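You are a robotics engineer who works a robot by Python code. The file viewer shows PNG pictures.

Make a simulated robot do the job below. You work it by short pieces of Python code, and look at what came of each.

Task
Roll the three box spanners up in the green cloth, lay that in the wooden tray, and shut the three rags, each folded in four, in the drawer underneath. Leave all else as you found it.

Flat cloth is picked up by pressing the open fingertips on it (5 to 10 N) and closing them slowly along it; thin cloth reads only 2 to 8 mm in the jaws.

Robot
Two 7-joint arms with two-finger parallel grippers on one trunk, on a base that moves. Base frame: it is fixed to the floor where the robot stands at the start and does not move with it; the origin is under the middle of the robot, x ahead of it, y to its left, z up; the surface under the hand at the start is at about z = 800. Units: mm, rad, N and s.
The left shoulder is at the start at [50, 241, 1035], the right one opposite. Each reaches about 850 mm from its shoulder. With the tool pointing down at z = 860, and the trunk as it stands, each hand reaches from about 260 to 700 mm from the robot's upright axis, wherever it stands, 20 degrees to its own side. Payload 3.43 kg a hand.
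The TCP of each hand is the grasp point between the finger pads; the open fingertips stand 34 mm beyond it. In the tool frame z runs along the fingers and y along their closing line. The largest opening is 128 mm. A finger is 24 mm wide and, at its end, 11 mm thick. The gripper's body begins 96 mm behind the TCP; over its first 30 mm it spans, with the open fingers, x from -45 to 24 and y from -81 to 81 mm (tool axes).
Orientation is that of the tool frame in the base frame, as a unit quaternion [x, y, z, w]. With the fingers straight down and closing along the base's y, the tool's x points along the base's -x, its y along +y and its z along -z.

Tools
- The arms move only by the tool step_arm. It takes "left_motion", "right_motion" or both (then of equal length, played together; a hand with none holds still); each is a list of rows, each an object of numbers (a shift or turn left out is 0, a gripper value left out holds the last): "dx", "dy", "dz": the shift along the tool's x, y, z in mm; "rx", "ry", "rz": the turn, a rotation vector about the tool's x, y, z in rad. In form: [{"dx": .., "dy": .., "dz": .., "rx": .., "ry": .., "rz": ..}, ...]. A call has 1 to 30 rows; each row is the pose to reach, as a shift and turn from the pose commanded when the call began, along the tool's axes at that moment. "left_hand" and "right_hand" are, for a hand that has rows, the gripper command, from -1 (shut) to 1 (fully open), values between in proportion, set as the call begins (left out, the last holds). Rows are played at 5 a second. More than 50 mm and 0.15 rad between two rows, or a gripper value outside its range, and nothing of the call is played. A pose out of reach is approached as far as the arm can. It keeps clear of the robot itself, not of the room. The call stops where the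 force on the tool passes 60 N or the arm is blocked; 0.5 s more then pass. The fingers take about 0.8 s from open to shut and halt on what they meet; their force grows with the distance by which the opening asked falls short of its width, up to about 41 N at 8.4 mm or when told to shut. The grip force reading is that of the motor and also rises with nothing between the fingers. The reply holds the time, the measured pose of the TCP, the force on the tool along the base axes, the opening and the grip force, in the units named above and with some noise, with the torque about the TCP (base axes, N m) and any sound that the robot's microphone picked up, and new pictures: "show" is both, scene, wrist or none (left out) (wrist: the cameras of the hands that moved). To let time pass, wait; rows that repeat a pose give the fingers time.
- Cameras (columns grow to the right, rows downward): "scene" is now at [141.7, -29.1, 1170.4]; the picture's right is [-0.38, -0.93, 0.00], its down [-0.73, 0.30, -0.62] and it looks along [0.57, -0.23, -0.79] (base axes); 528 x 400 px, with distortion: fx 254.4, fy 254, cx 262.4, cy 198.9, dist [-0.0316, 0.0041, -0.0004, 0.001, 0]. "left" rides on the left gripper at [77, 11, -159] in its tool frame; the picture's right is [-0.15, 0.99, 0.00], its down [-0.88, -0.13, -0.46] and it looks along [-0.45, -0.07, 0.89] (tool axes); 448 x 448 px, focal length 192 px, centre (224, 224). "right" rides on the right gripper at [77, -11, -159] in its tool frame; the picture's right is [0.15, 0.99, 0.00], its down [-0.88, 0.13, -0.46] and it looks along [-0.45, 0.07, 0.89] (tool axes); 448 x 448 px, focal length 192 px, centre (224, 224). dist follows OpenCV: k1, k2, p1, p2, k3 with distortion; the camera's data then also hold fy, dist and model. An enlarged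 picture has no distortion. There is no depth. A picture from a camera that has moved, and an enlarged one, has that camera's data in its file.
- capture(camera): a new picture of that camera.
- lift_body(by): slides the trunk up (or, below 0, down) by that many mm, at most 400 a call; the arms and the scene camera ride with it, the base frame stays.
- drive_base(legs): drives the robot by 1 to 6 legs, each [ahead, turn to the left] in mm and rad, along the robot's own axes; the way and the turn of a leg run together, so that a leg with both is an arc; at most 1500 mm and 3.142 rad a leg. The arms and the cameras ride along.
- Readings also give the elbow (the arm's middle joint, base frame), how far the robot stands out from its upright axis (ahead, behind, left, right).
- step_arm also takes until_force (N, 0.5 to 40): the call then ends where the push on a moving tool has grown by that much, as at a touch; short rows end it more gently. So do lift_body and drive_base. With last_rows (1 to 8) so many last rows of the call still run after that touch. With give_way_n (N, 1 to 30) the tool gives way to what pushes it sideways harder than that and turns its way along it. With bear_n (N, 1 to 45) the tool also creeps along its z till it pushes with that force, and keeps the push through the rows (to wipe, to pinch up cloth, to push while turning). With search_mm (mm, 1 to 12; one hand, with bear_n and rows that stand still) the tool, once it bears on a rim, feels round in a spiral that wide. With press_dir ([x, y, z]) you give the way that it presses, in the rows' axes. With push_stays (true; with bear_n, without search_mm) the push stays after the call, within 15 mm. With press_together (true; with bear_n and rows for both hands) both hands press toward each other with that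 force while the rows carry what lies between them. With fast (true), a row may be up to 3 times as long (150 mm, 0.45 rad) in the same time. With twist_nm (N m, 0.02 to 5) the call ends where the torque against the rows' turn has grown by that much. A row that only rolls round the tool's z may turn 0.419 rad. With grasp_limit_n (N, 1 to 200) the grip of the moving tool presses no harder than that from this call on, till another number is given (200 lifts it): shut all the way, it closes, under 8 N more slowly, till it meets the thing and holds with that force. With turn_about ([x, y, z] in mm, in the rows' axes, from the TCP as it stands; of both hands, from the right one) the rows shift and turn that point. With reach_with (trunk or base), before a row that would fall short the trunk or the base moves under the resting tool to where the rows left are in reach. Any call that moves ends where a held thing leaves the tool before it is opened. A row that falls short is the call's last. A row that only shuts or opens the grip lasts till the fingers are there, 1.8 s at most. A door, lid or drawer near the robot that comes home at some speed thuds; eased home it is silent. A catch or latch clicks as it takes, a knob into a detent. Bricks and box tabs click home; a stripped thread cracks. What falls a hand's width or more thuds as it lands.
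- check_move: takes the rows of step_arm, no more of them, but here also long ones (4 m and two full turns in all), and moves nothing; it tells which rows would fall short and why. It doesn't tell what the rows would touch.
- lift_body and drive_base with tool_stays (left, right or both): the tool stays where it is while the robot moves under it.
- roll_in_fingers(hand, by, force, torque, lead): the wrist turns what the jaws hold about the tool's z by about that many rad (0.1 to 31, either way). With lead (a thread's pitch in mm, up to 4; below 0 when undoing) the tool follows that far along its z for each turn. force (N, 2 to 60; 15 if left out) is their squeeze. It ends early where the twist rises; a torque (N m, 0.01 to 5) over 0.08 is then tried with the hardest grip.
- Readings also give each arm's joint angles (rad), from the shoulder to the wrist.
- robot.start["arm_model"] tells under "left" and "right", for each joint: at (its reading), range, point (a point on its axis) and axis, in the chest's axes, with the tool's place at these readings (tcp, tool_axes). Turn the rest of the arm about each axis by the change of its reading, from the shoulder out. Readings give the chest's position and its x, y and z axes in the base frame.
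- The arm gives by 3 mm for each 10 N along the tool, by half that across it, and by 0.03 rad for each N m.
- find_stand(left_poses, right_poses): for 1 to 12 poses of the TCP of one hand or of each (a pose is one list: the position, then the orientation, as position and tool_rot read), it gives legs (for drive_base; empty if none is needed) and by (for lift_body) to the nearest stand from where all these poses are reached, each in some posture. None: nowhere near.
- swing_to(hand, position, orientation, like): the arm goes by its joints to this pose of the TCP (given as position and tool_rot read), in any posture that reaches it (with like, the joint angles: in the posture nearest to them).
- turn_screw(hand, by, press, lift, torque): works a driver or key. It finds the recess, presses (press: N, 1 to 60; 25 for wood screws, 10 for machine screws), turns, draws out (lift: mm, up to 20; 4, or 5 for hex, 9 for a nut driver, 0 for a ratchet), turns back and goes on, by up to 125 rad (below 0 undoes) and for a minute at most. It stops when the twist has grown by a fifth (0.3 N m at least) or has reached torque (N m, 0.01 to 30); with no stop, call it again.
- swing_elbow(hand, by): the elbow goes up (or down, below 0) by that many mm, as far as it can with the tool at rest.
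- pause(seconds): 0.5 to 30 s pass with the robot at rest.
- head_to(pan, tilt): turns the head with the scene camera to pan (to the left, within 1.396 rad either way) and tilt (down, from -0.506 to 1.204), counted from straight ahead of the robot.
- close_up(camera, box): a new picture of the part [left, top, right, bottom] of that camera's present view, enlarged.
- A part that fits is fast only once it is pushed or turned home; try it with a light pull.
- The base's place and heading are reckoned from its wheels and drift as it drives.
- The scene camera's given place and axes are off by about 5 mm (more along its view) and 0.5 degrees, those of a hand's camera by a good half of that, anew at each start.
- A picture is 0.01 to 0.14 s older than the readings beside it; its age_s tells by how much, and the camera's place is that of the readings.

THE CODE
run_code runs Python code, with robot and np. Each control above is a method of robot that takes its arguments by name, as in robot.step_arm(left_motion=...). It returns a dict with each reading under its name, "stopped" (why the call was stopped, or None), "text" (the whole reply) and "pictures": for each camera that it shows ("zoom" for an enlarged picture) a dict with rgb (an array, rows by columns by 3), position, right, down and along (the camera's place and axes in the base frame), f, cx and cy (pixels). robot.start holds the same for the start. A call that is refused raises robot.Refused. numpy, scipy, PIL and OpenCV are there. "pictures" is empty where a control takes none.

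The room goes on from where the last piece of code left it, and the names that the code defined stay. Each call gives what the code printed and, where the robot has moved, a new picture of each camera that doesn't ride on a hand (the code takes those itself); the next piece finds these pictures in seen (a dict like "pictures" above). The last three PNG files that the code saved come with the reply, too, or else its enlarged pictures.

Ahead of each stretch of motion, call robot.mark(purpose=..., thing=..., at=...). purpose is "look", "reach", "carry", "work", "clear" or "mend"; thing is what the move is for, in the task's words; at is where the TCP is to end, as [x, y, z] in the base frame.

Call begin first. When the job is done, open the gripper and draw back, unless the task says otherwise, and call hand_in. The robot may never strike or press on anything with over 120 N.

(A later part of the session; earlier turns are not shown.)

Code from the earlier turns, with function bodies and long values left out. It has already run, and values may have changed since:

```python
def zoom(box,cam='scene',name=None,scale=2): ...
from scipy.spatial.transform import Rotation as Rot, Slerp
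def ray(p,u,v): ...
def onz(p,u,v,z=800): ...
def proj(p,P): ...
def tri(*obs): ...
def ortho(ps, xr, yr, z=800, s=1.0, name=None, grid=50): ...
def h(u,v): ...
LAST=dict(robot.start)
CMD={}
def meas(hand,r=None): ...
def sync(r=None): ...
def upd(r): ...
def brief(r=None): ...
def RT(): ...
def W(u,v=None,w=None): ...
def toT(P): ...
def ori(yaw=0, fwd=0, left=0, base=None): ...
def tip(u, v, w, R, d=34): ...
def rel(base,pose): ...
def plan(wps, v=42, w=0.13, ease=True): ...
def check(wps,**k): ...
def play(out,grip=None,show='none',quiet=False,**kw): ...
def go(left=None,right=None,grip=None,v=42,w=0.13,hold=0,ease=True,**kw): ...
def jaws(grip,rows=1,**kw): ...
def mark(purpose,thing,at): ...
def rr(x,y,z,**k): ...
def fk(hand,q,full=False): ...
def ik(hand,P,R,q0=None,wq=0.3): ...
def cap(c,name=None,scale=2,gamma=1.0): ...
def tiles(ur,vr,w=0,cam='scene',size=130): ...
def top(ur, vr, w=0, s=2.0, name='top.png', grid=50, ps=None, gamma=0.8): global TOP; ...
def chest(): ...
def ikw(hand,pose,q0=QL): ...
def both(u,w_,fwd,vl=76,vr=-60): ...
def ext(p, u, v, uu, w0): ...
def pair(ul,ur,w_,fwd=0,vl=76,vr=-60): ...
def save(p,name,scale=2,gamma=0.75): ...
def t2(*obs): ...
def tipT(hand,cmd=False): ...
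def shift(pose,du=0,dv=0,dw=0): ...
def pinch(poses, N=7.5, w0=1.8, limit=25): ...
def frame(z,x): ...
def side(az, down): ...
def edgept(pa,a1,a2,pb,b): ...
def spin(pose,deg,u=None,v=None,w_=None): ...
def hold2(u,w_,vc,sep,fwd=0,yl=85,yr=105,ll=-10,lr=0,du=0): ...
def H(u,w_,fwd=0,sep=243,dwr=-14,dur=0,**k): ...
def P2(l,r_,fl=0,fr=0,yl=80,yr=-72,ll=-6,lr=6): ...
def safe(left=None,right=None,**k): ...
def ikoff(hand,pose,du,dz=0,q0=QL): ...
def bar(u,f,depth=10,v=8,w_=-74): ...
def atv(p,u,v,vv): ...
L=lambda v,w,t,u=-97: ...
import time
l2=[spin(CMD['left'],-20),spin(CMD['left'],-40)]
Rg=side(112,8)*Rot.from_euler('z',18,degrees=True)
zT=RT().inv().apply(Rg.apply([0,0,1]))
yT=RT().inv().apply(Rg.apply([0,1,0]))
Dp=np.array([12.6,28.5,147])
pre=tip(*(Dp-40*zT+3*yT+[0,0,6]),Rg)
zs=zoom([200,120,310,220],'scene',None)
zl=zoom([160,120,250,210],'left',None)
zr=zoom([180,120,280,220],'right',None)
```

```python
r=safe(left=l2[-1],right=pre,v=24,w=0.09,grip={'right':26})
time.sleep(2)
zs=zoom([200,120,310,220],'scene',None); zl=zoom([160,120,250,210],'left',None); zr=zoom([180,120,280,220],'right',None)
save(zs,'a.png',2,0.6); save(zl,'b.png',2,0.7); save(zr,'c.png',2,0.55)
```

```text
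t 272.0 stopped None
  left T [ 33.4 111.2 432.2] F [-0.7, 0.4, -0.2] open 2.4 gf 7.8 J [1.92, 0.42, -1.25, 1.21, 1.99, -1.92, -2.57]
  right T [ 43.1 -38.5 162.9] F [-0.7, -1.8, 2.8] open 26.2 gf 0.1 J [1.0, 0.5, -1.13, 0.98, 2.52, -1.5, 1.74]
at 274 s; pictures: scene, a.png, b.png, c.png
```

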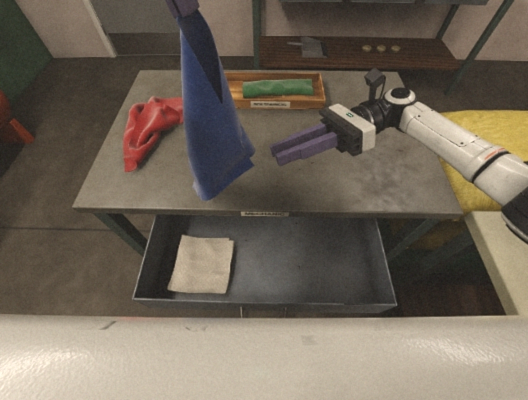

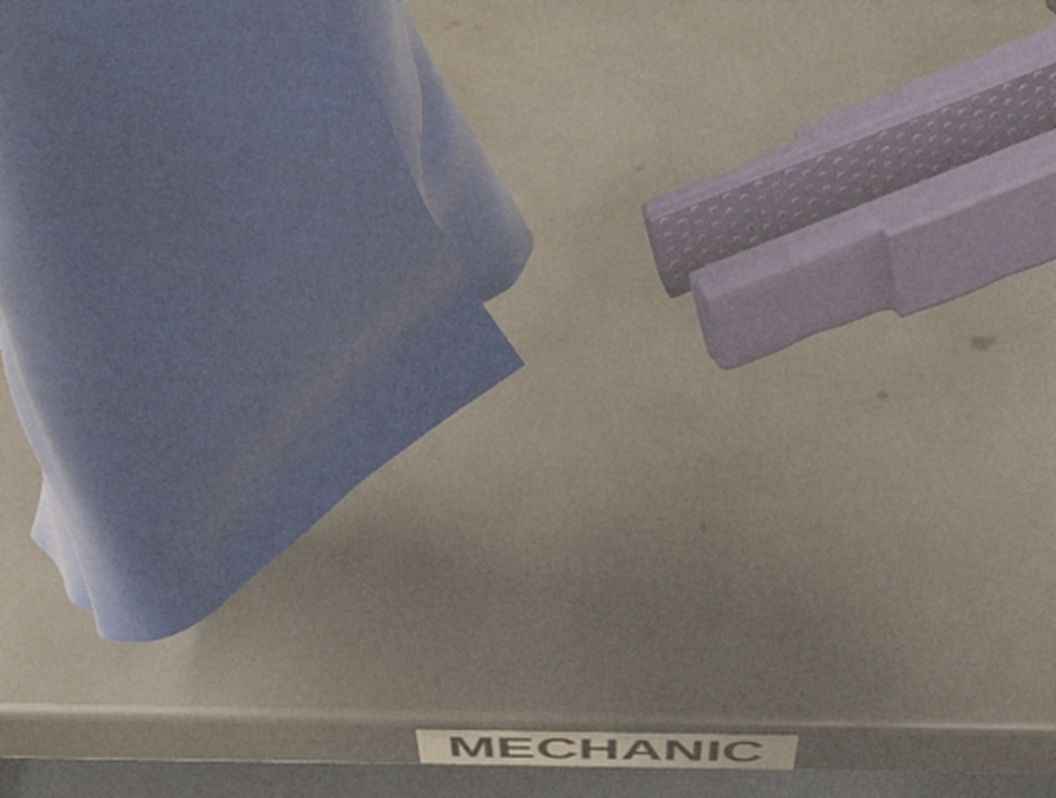

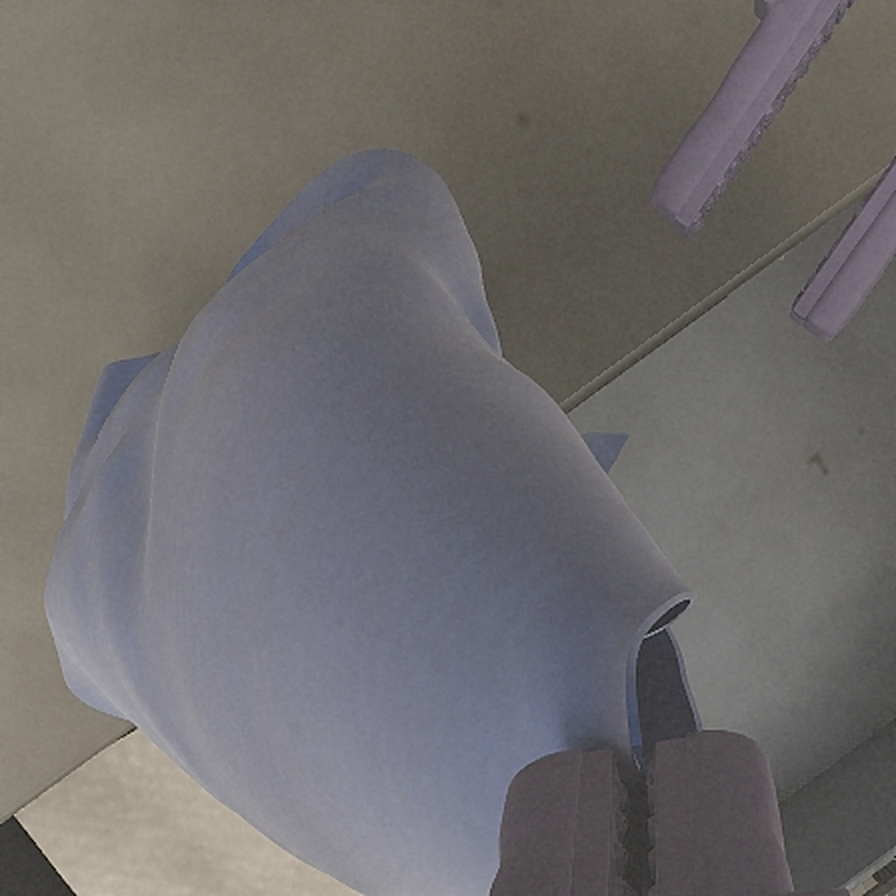

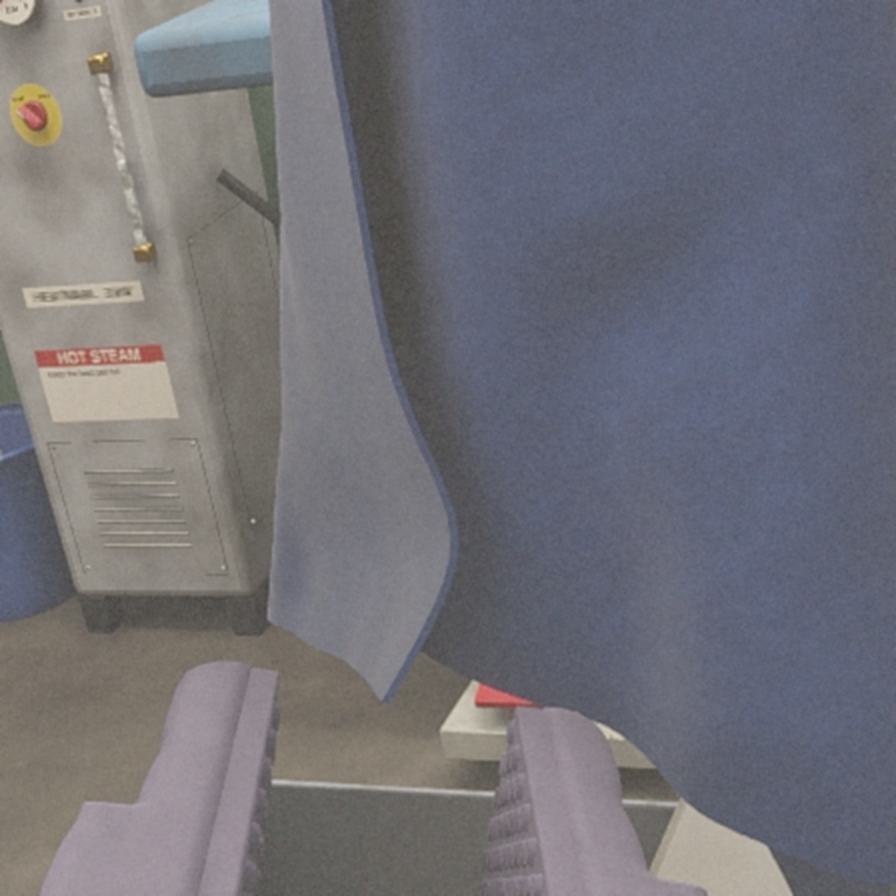

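```python
def intool(Pt,hd='right'):
    P,R=meas(hd,LAST); return (R.inv().apply(W(*Pt)-P)-[0,0,34]).round(1)
D,res=t2((zs,524,364),(zl,628,435),(zr,386,701)); print(D,res,intool(D))
D2,res=t2((zs,524,364),(zr,386,701)); print(D2,res,intool(D2))
for nm,q in dict(e1=edgept(zr,(386,701),(440,600),zs,(484,303)),e2=edgept(zr,(456,560),(450,500),zs,(440,232)),e3=edgept(zr,(440,480),(390,360),zs,(420,170)),
                 b1=edgept(zr,(386,701),(340,658),zs,(430,430)),b2=edgept(zr,(340,658),(270,620),zs,(300,535)),
                 in1=edgept(zr,(590,715),(700,810),zs,(490,300)),in2=edgept(zr,(700,810),(890,880),zs,(533,245))).items(): print(nm,q.round(0),intool(q))
```

```text
[ 14.9  28.6 147.6] [1.1 1.2 0.7] [-4.9  0.6 40.3]
[ 14.1  29.4 147.5] [0.4 0.4] [-4.9  0.2 41.2]
e1 [ 22.  39. 160.] [10.9  6.2 45.1]
e2 [ 22.  48. 184.] [35.3  2.1 50. ]
e3 [  8.  49. 217.] [ 63.6 -20.2  51.7]
b1 [ 24.  55. 109.] [-33.2  28.6  66.9]
b2 [-28.  81. 133.] [-16.4 -16.5 106.3]
in1 [-71.  28. 264.] [  84.8 -111.7   55.1]
in2 [ 72.  30. 127.] [-10.5  58.3  22.9]
at 274 s; pictures: none, as the robot has not moved
```

```python
P_,R_=CMD['right']; g=(P_+R_.apply([1,-1.5,62]),R_)
mark('reach','blue rag',g[0])
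r=safe(right=g,v=16)
zs=zoom([200,120,310,220],'scene',None); zr=zoom([180,150,280,250],'right',None)
save(zs,'a.png',2,0.6); save(zr,'c.png',2,0.55)
```

```text
t 275.3 stopped None
  left T [ 33.5 111.1 432.2] F [-1.2, 0.8, -0.2] open 2.4 gf 8.1 J [1.92, 0.42, -1.24, 1.21, 1.99, -1.92, -2.58]
  right T [ 19.4  18.5 155.9] F [-1.7, -1.0, 1.4] open 26.2 gf 0.0 J [0.96, 0.45, -1.13, 1.11, 2.47, -1.35, 1.79]
at 275 s; pictures: scene, a.png, c.png
```

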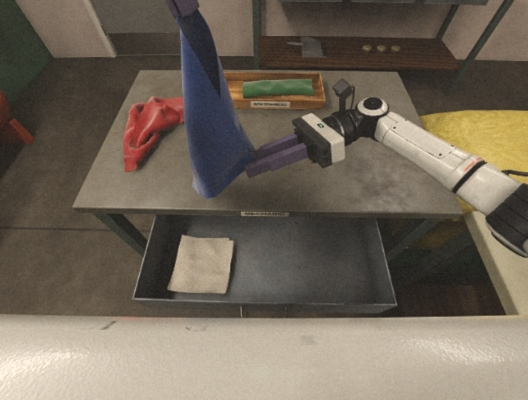

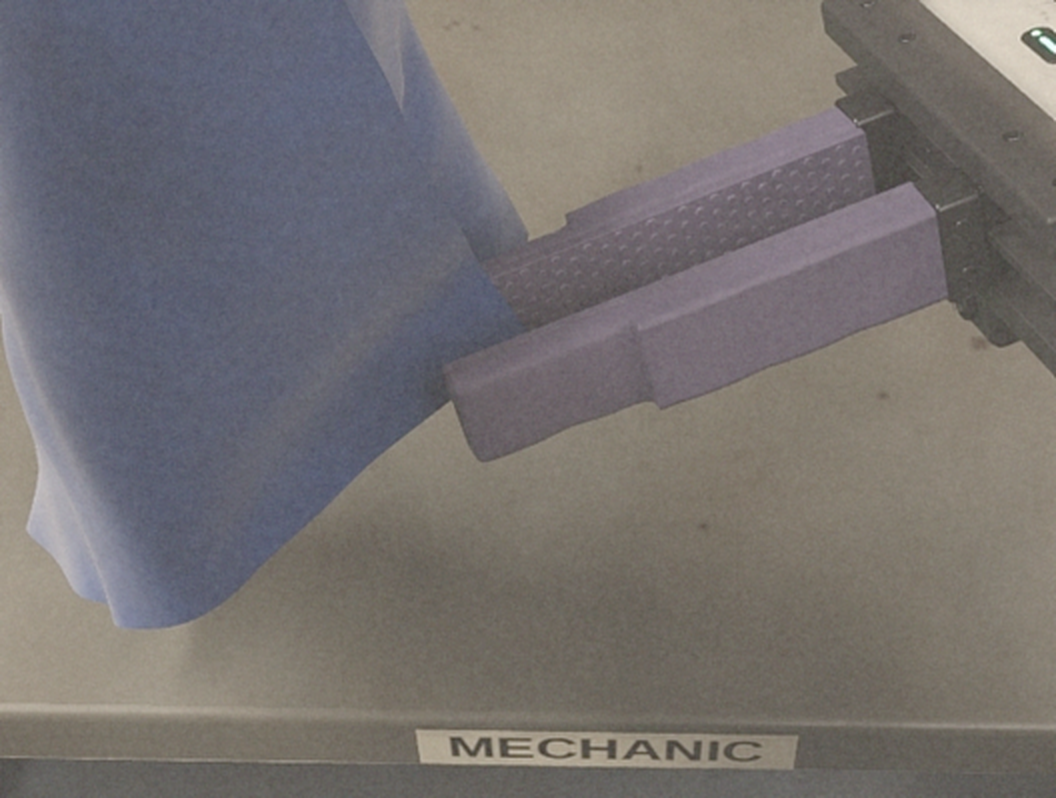

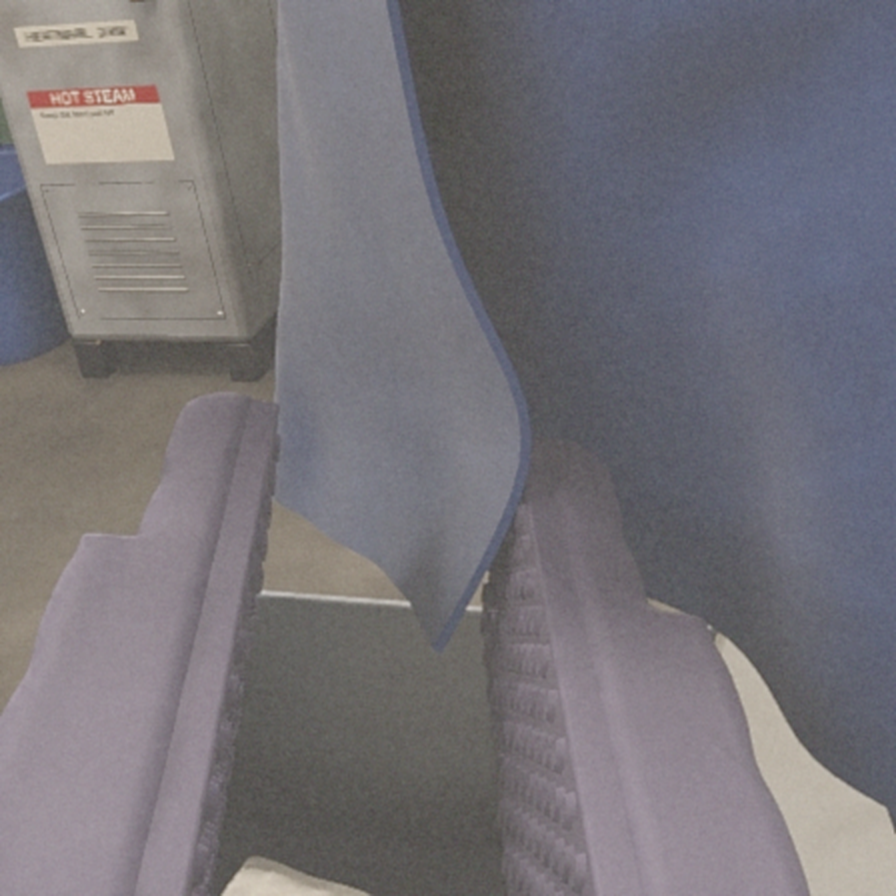

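```python
Lp=[tip(28,100,398,ori(yaw=-170,left=-16)),tip(22,98,368,ori(yaw=-130,left=-15)),tip(15,95,315,ori(yaw=-92,left=-15))]
Rp=[tip(10,-25,195,side(108,30)*Rot.from_euler('z',10,degrees=True)),tip(13,-95,245,side(104,52)),tip(15,-145,315,ori(yaw=-82,left=15))]
print(check({'left':Lp,'right':Rp}))
mark('work','blue rag',g[0])
r=jaws({'right':0})
```

```text
every row is in reach
t 278.9 stopped None
  left T [ 33.5 111.2 432.1] F [-1.2, 0.8, -0.1] open 2.4 gf 7.6 J [1.92, 0.42, -1.24, 1.21, 1.99, -1.92, -2.58]
  right T [ 19.2  18.3 156. ] F [-2.0, -0.7, 1.5] open 1.7 gf 40.5 J [0.96, 0.45, -1.13, 1.12, 2.47, -1.34, 1.79]
at 279 s; pictures: scene
```

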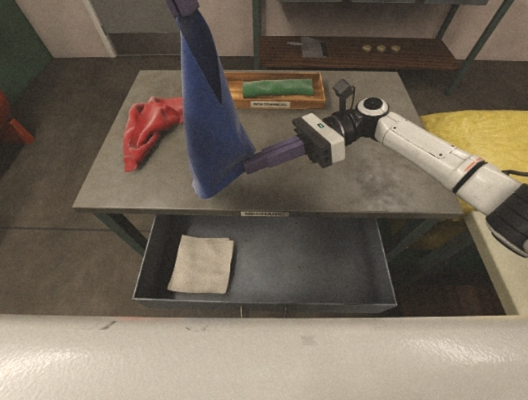

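```python
mark('work','blue rag',Rp[-1][0])
r=safe(left=Lp,right=Rp,v=26,w=0.12)
time.sleep(1)
p=cap('scene','s.png'); zr=cap('right','c.png'); zl=cap('left','b.png')
```

```text
t 283.1 stopped None
  left T [ 15.8 104.6 347.5] F [0.0, 0.7, 1.7] open 2.4 gf 7.9 J [1.96, 0.57, -1.54, 1.57, 2.04, -1.58, -0.58]
  right T [  15.  -154.2  348.4] F [-0.1, 0.9, -1.0] open 1.7 gf 40.8 J [1.75, 0.75, -1.24, 1.65, 1.9, -1.79, 2.47]
at 285 s; pictures: scene, s.png, c.png, b.png
```

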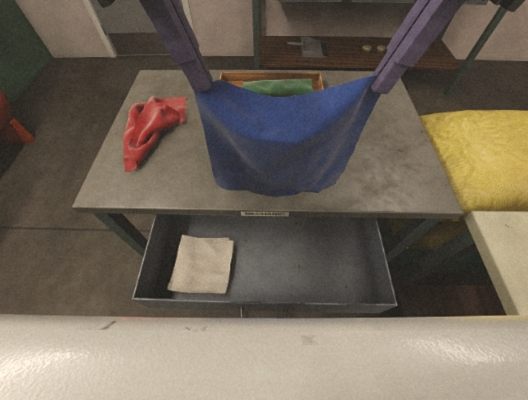

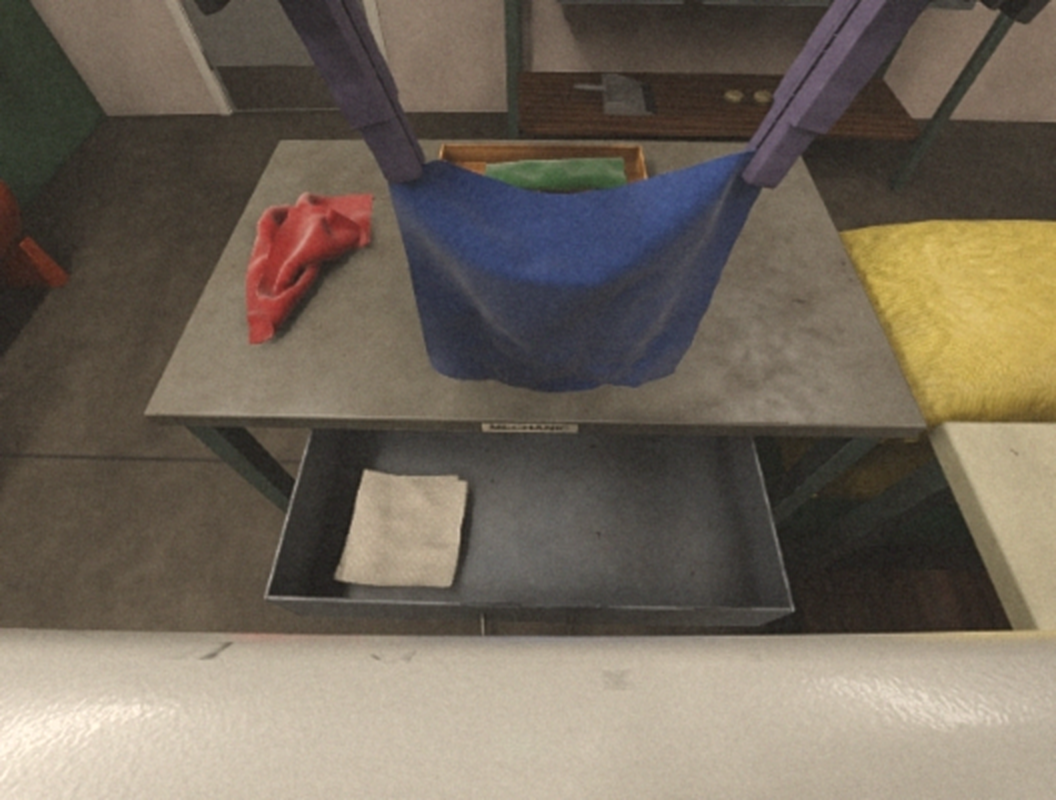

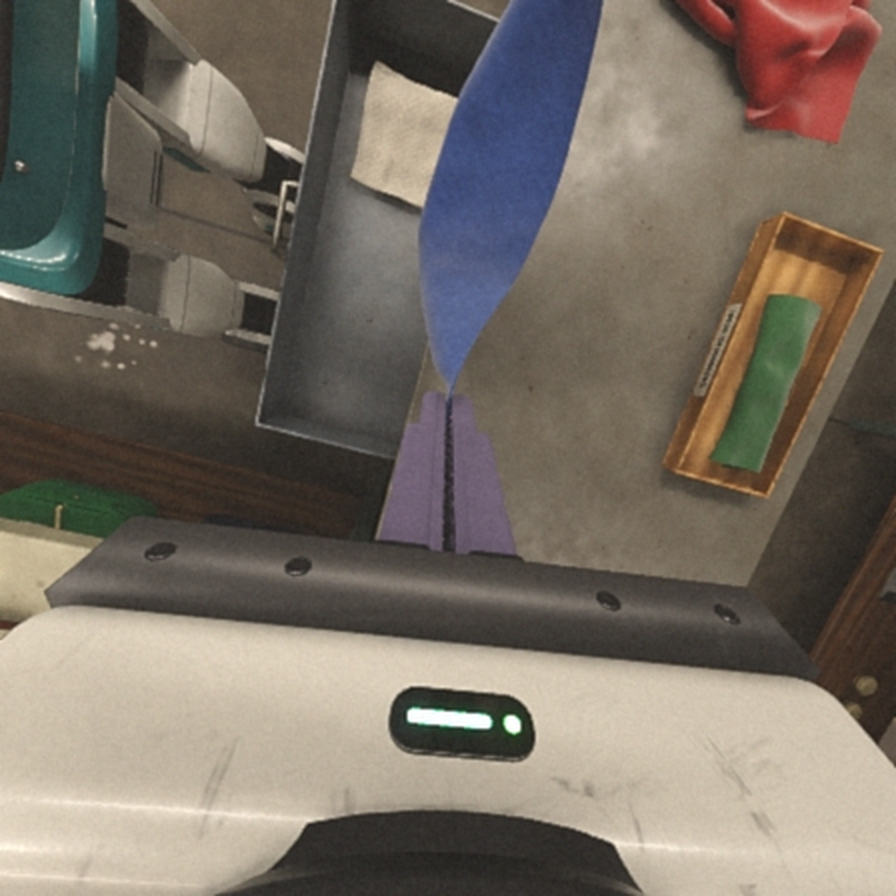

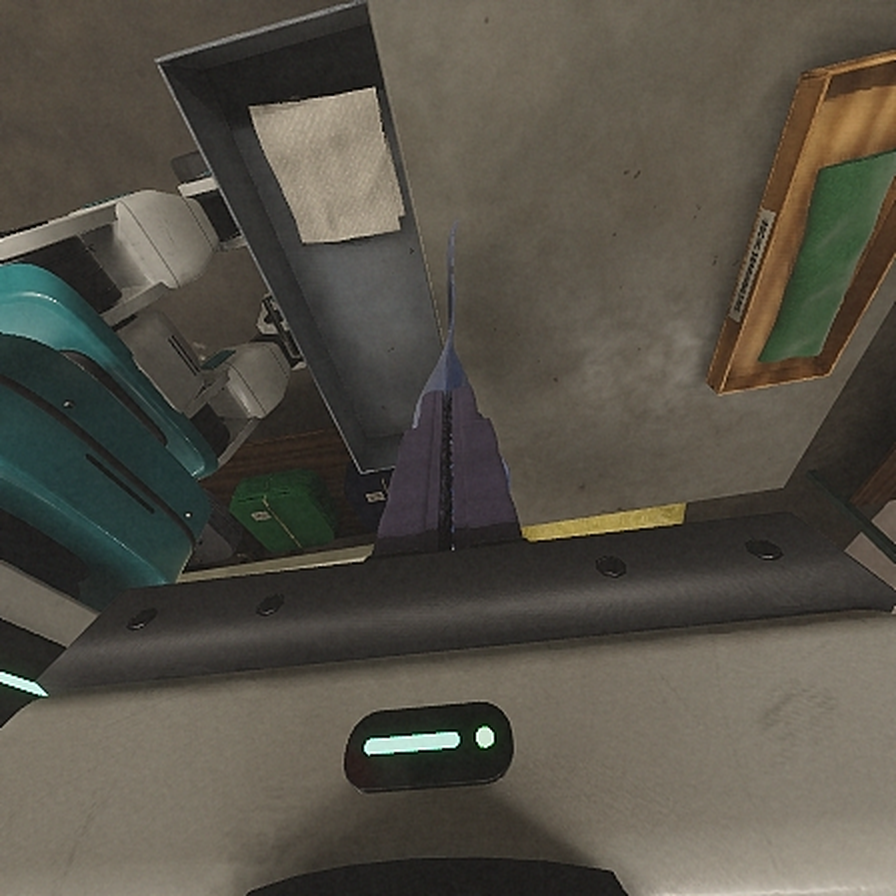

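```python
zs=zoom([190,130,370,215],'scene',None); save(zs,'a.png',2,0.6)
zl=zoom([180,100,270,220],'left',None); save(zl,'b.png',2,0.7)
zs2=zoom([180,55,400,130],'scene',None); save(zs2,'c.png',2,0.6)
```

```text
at 286 s; pictures: a.png, b.png, c.png
```

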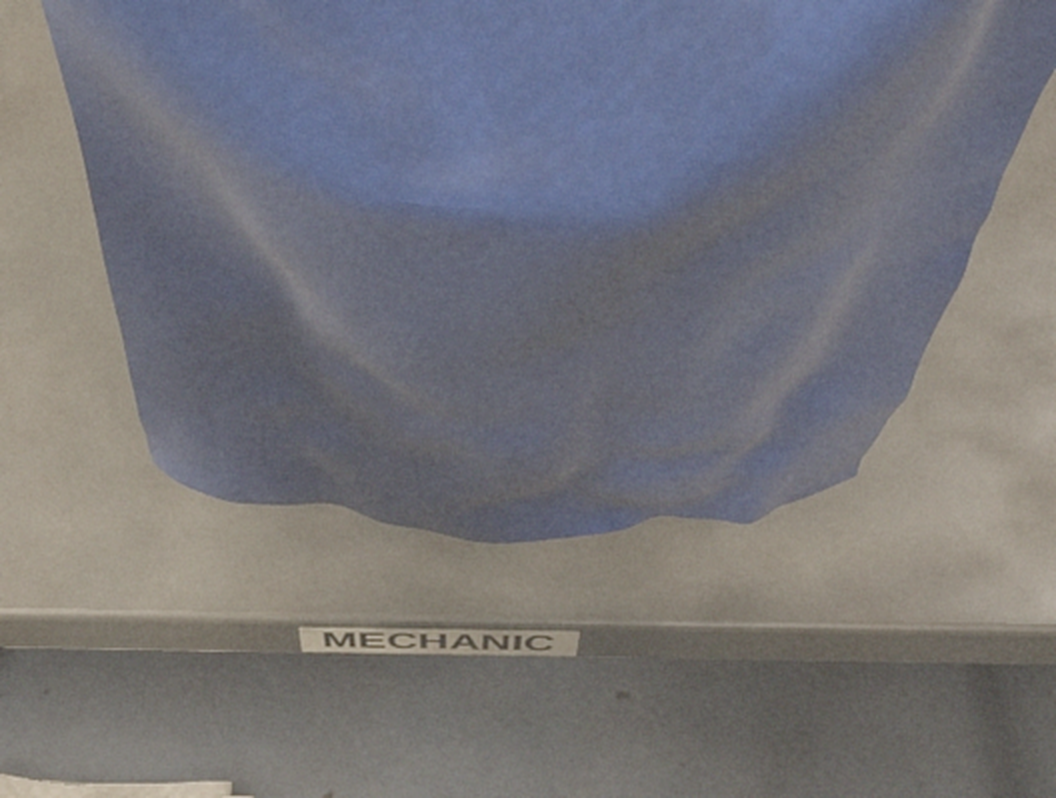

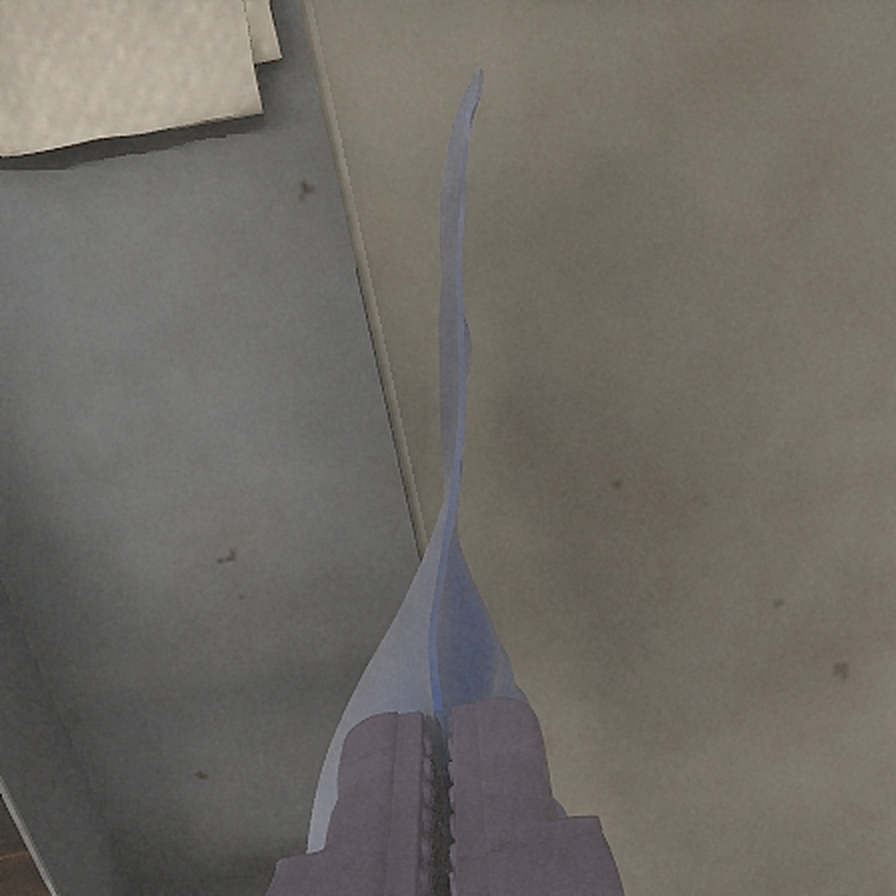

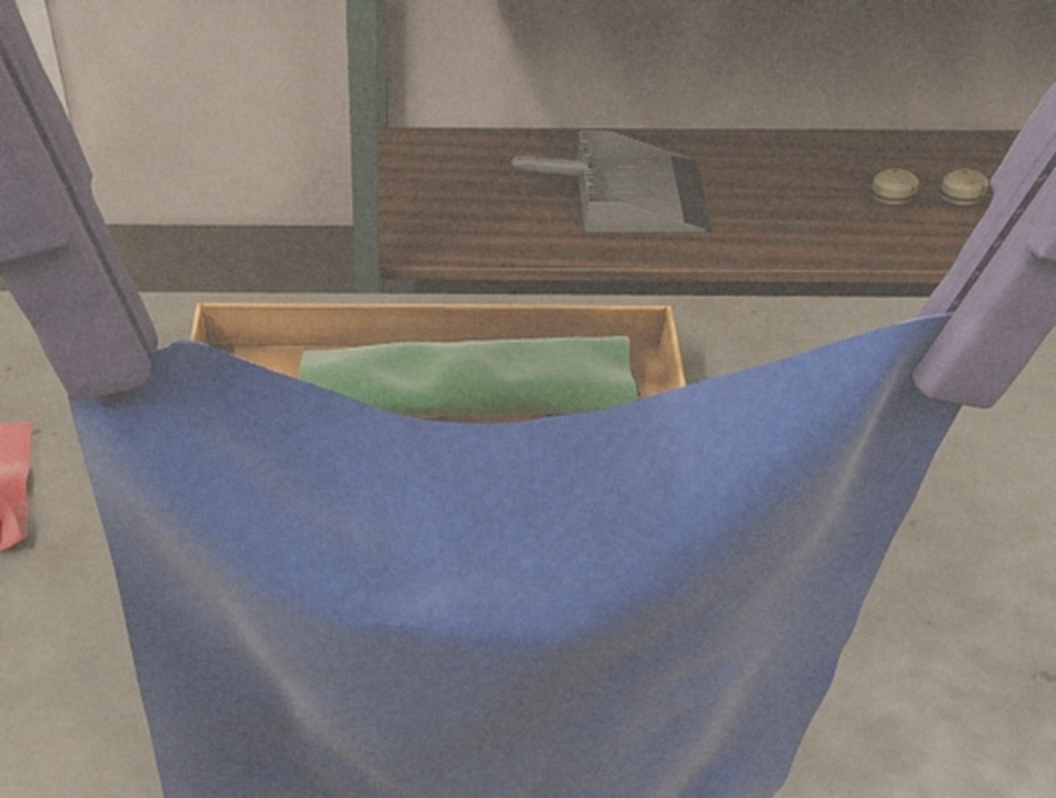

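```python
print('B',t2((zs,156,463),(zl,482,70)))
def atu(p,u,v,uu):
    o=toT(p['position']); q=toT(onz(p,*h(u,v),800)); d=q-o; return o+d*(uu-o[0])/d[0]
for q in [(156,463),(240,503),(330,505),(500,542),(660,517),(750,524),(857,476)]: print(q,atu(zs,*q,15).round(0),atu(zs,*q,30).round(0))
print(tipT('left'),tipT('right'))
zr=cap('right',None)
print('top mid', edgept(zr,(575,140),(540,240),zs2,(690,390)), edgept(zr,(603,0),(580,125),zs2,(500,424)))
```

```text
B (array([ 47.3, 125. ,  38.1]), array([2.1, 2.1]))
(156, 463) [ 15. 112.  85.] [ 30. 117.  64.]
(240, 503) [15. 84. 60.] [30. 88. 38.]
(330, 505) [15. 50. 60.] [30. 52. 38.]
(500, 542) [ 15. -16.  37.] [ 30. -17.  14.]
(660, 517) [ 15. -76.  56.] [ 30. -80.  34.]
(750, 524) [  15. -110.   53.] [  30. -116.   31.]
(857, 476) [  15. -143.   85.] [  30. -150.   65.]
[ 15.7  95.6 314.7] [  15.1 -145.3  315.6]
top mid [ 39.4 -78.1 293.7] [ 57.  -20.8 268. ]
at 286 s; pictures: none, as the robot has not moved
```

```python
def Q(u,w,f=0,vc=-25,sep=256,yl=-90,yr=-85,ll=-15,lr=15,du=0):
    return tip(u+du,vc+sep/2,w,ori(yaw=yl,fwd=f,left=ll)),tip(u-du,vc-sep/2,w,ori(yaw=yr,fwd=f,left=lr))
pts=[Q(-22,292,sep=252),Q(-30,270),Q(10,262,2),Q(60,238,5),Q(120,186,10),Q(172,138,14)]
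fold=[Q(160,125,14),Q(128,108,14),Q(85,74,14),Q(52,36,14),Q(36,11,14)]
print(check({'left':[a for a,b in pts+fold],'right':[b for a,b in pts+fold]}))
```

```text
every row is in reach
at 286 s; pictures: scene
```

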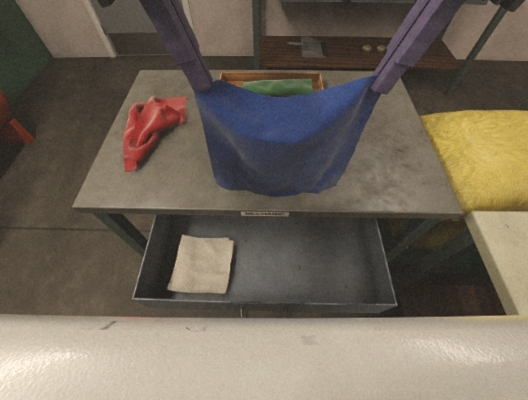

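```python
mark('work','blue rag',pts[-1][1][0])
r=safe(left=[a for a,b in pts],right=[b for a,b in pts],v=18,w=0.1)
top((-30,260),(-220,170),w=1.5,s=2.4,name='t.png')
```

```text
t 290.1 stopped None
  left T [165.  112.1 169.2] F [-0.9, -0.2, -0.7] open 2.4 gf 7.3 J [1.64, 0.45, -1.71, 1.26, 1.69, -1.13, -0.8]
  right T [ 164.4 -161.1  169.6] F [-0.8, 0.6, 0.8] open 1.7 gf 41.1 J [1.46, 0.66, -1.41, 1.37, 1.5, -1.29, 2.21]
at 290 s; pictures: scene, t.png
```

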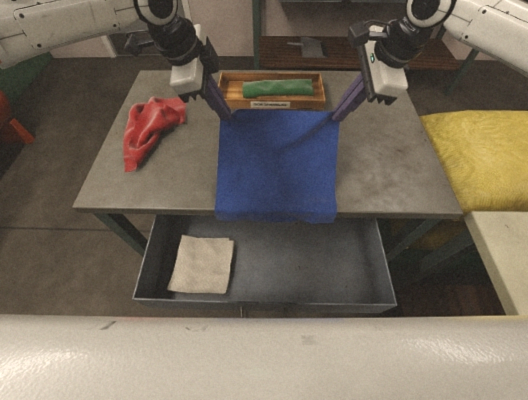

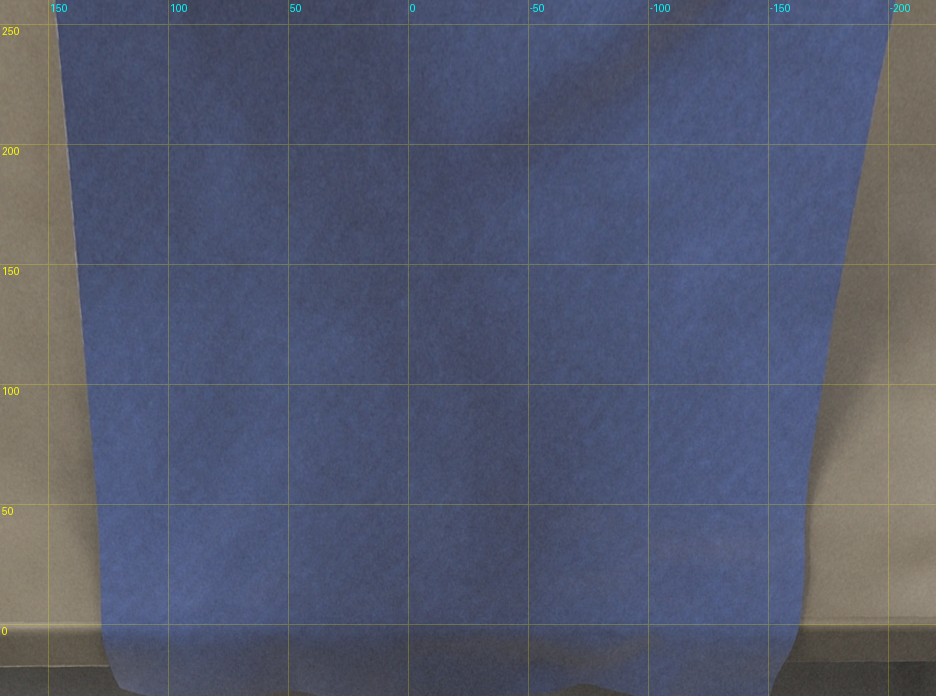

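```python
zs=zoom([200,170,350,240],'scene',None); save(zs,'a.png',2,0.6)
for u_,f_ in ((222,25),(222,32)):
    pts=[Q(u_,146,f_)]; fold=[Q(205,120,f_),Q(160,112,f_-4),Q(115,90,20),Q(72,58,16),Q(42,28,14),Q(30,11,14)]
    print(check({'left':[a for a,b in pts+fold],'right':[b for a,b in pts+fold]}))
zl=cap('left','b.png')
```

```text
every row is in reach
every row is in reach
at 291 s; pictures: scene, a.png, b.png
```

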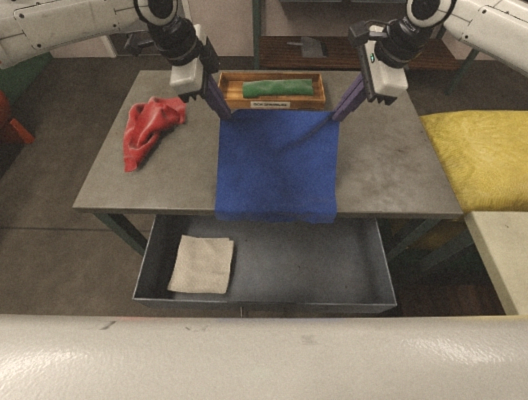

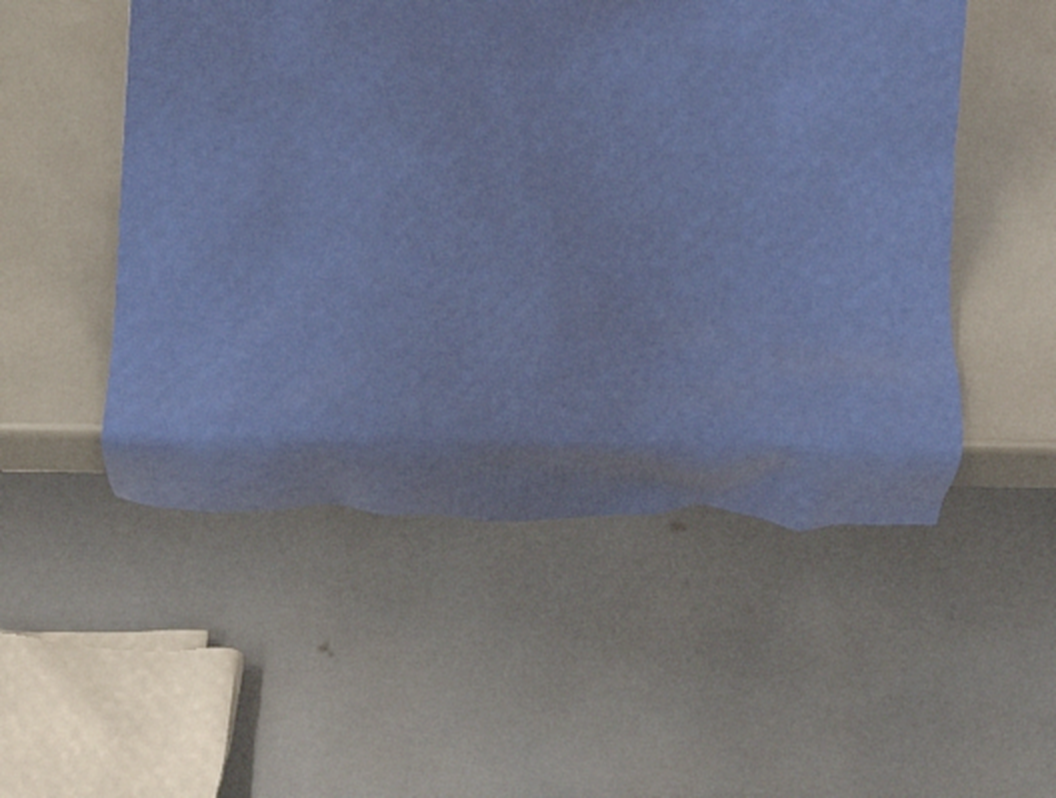

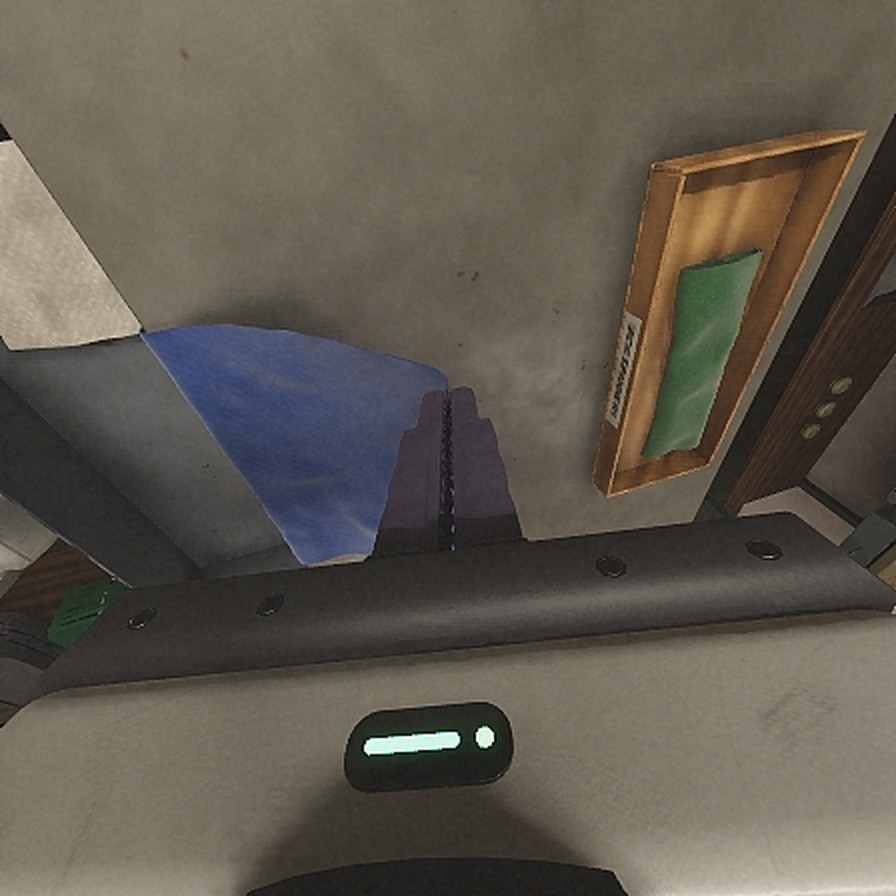

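```python
q_=Q(222,142,25); mark('work','blue rag',q_[1][0])
r=safe(left=q_[0],right=q_[1],v=16,w=0.08)
top((-40,200),(-220,170),w=1.5,s=2.4,name='t.png')
zl=cap('left','b.png')
```

```text
t 291.8 stopped None
  left T [208.9 111.6 171.1] F [0.2, -0.3, -0.4] open 2.4 gf 7.7 J [1.62, 0.44, -1.72, 1.25, 1.52, -0.97, -0.75]
  right T [ 208.  -160.5  171.7] F [-2.4, 1.2, 0.7] open 1.7 gf 41.2 J [1.44, 0.65, -1.41, 1.36, 1.35, -1.13, 2.22]
at 292 s; pictures: scene, t.png, b.png
```

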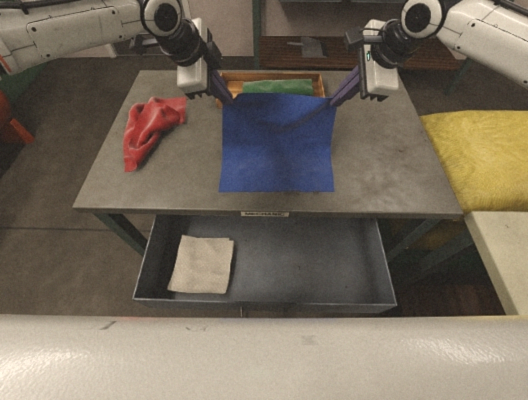

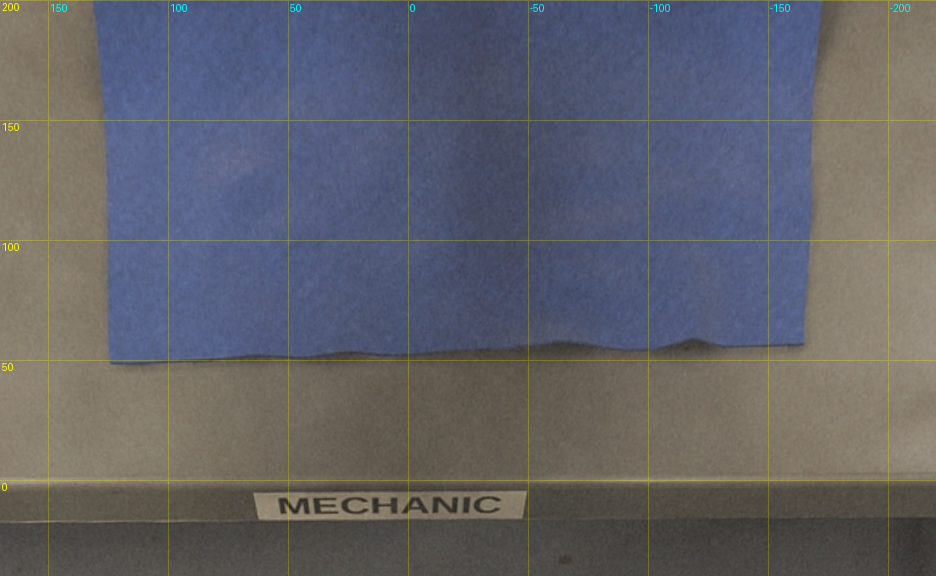

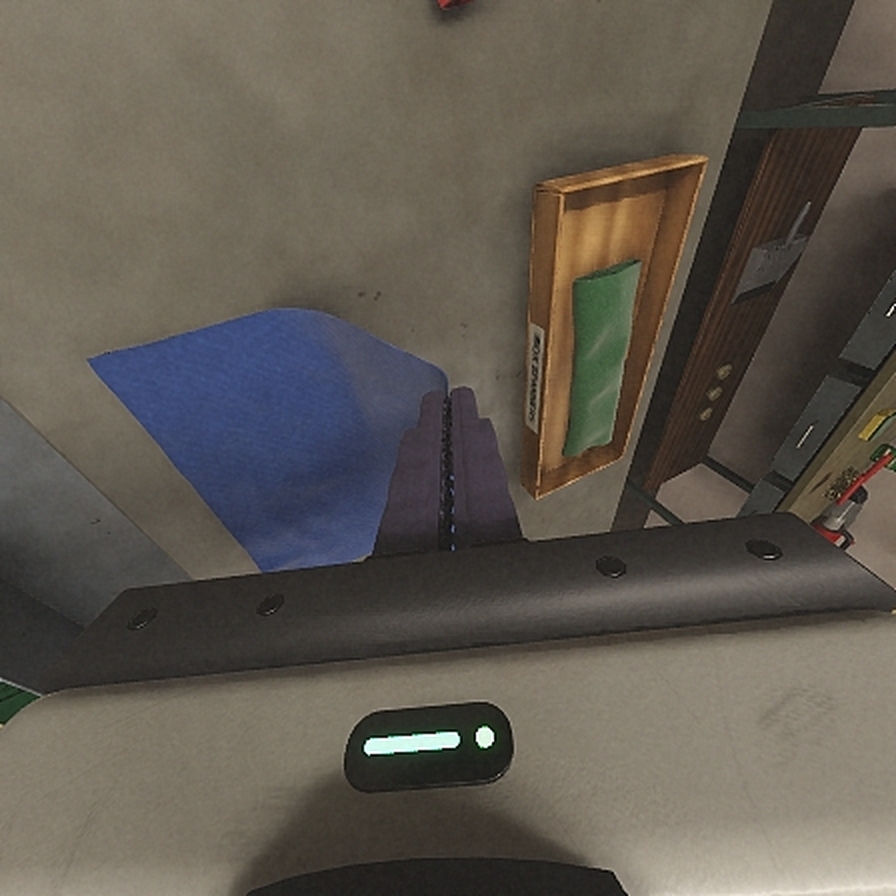

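```python
def Q2(u,w,f,du,l=15): return Q(u,w,f,vc=-23,sep=254,ll=-l,lr=l,du=du,yl=-90,yr=-86)
fold=[Q2(206,124,25,0),Q2(165,110,25,0),Q2(122,82,26,-1),Q2(89,44,28,-2,13),Q2(73,12.5,30,-2,12)]
mark('work','blue rag',fold[-1][1][0])
r=safe(left=[a for a,b in fold],right=[b for a,b in fold],v=20,w=0.1)
top((0,240),(-220,170),w=1.5,s=2.4,name='t.png')
zl=zoom([130,110,290,270],'left','b.png'); zr=zoom([140,110,300,270],'right','c.png')
```

```text
t 295.2 stopped None
  left T [ 54.3 110.9  41.3] F [0.1, 1.0, -0.8] open 2.4 gf 8.4 J [1.44, 0.65, -1.93, 1.92, 0.73, -0.92, 0.03]
  right T [  58.4 -156.6   41. ] F [1.0, 0.4, 2.4] open 1.7 gf 41.3 J [1.14, 0.9, -1.58, 1.98, 0.73, -0.99, 2.83]
at 295 s; pictures: scene, t.png, b.png, c.png
```

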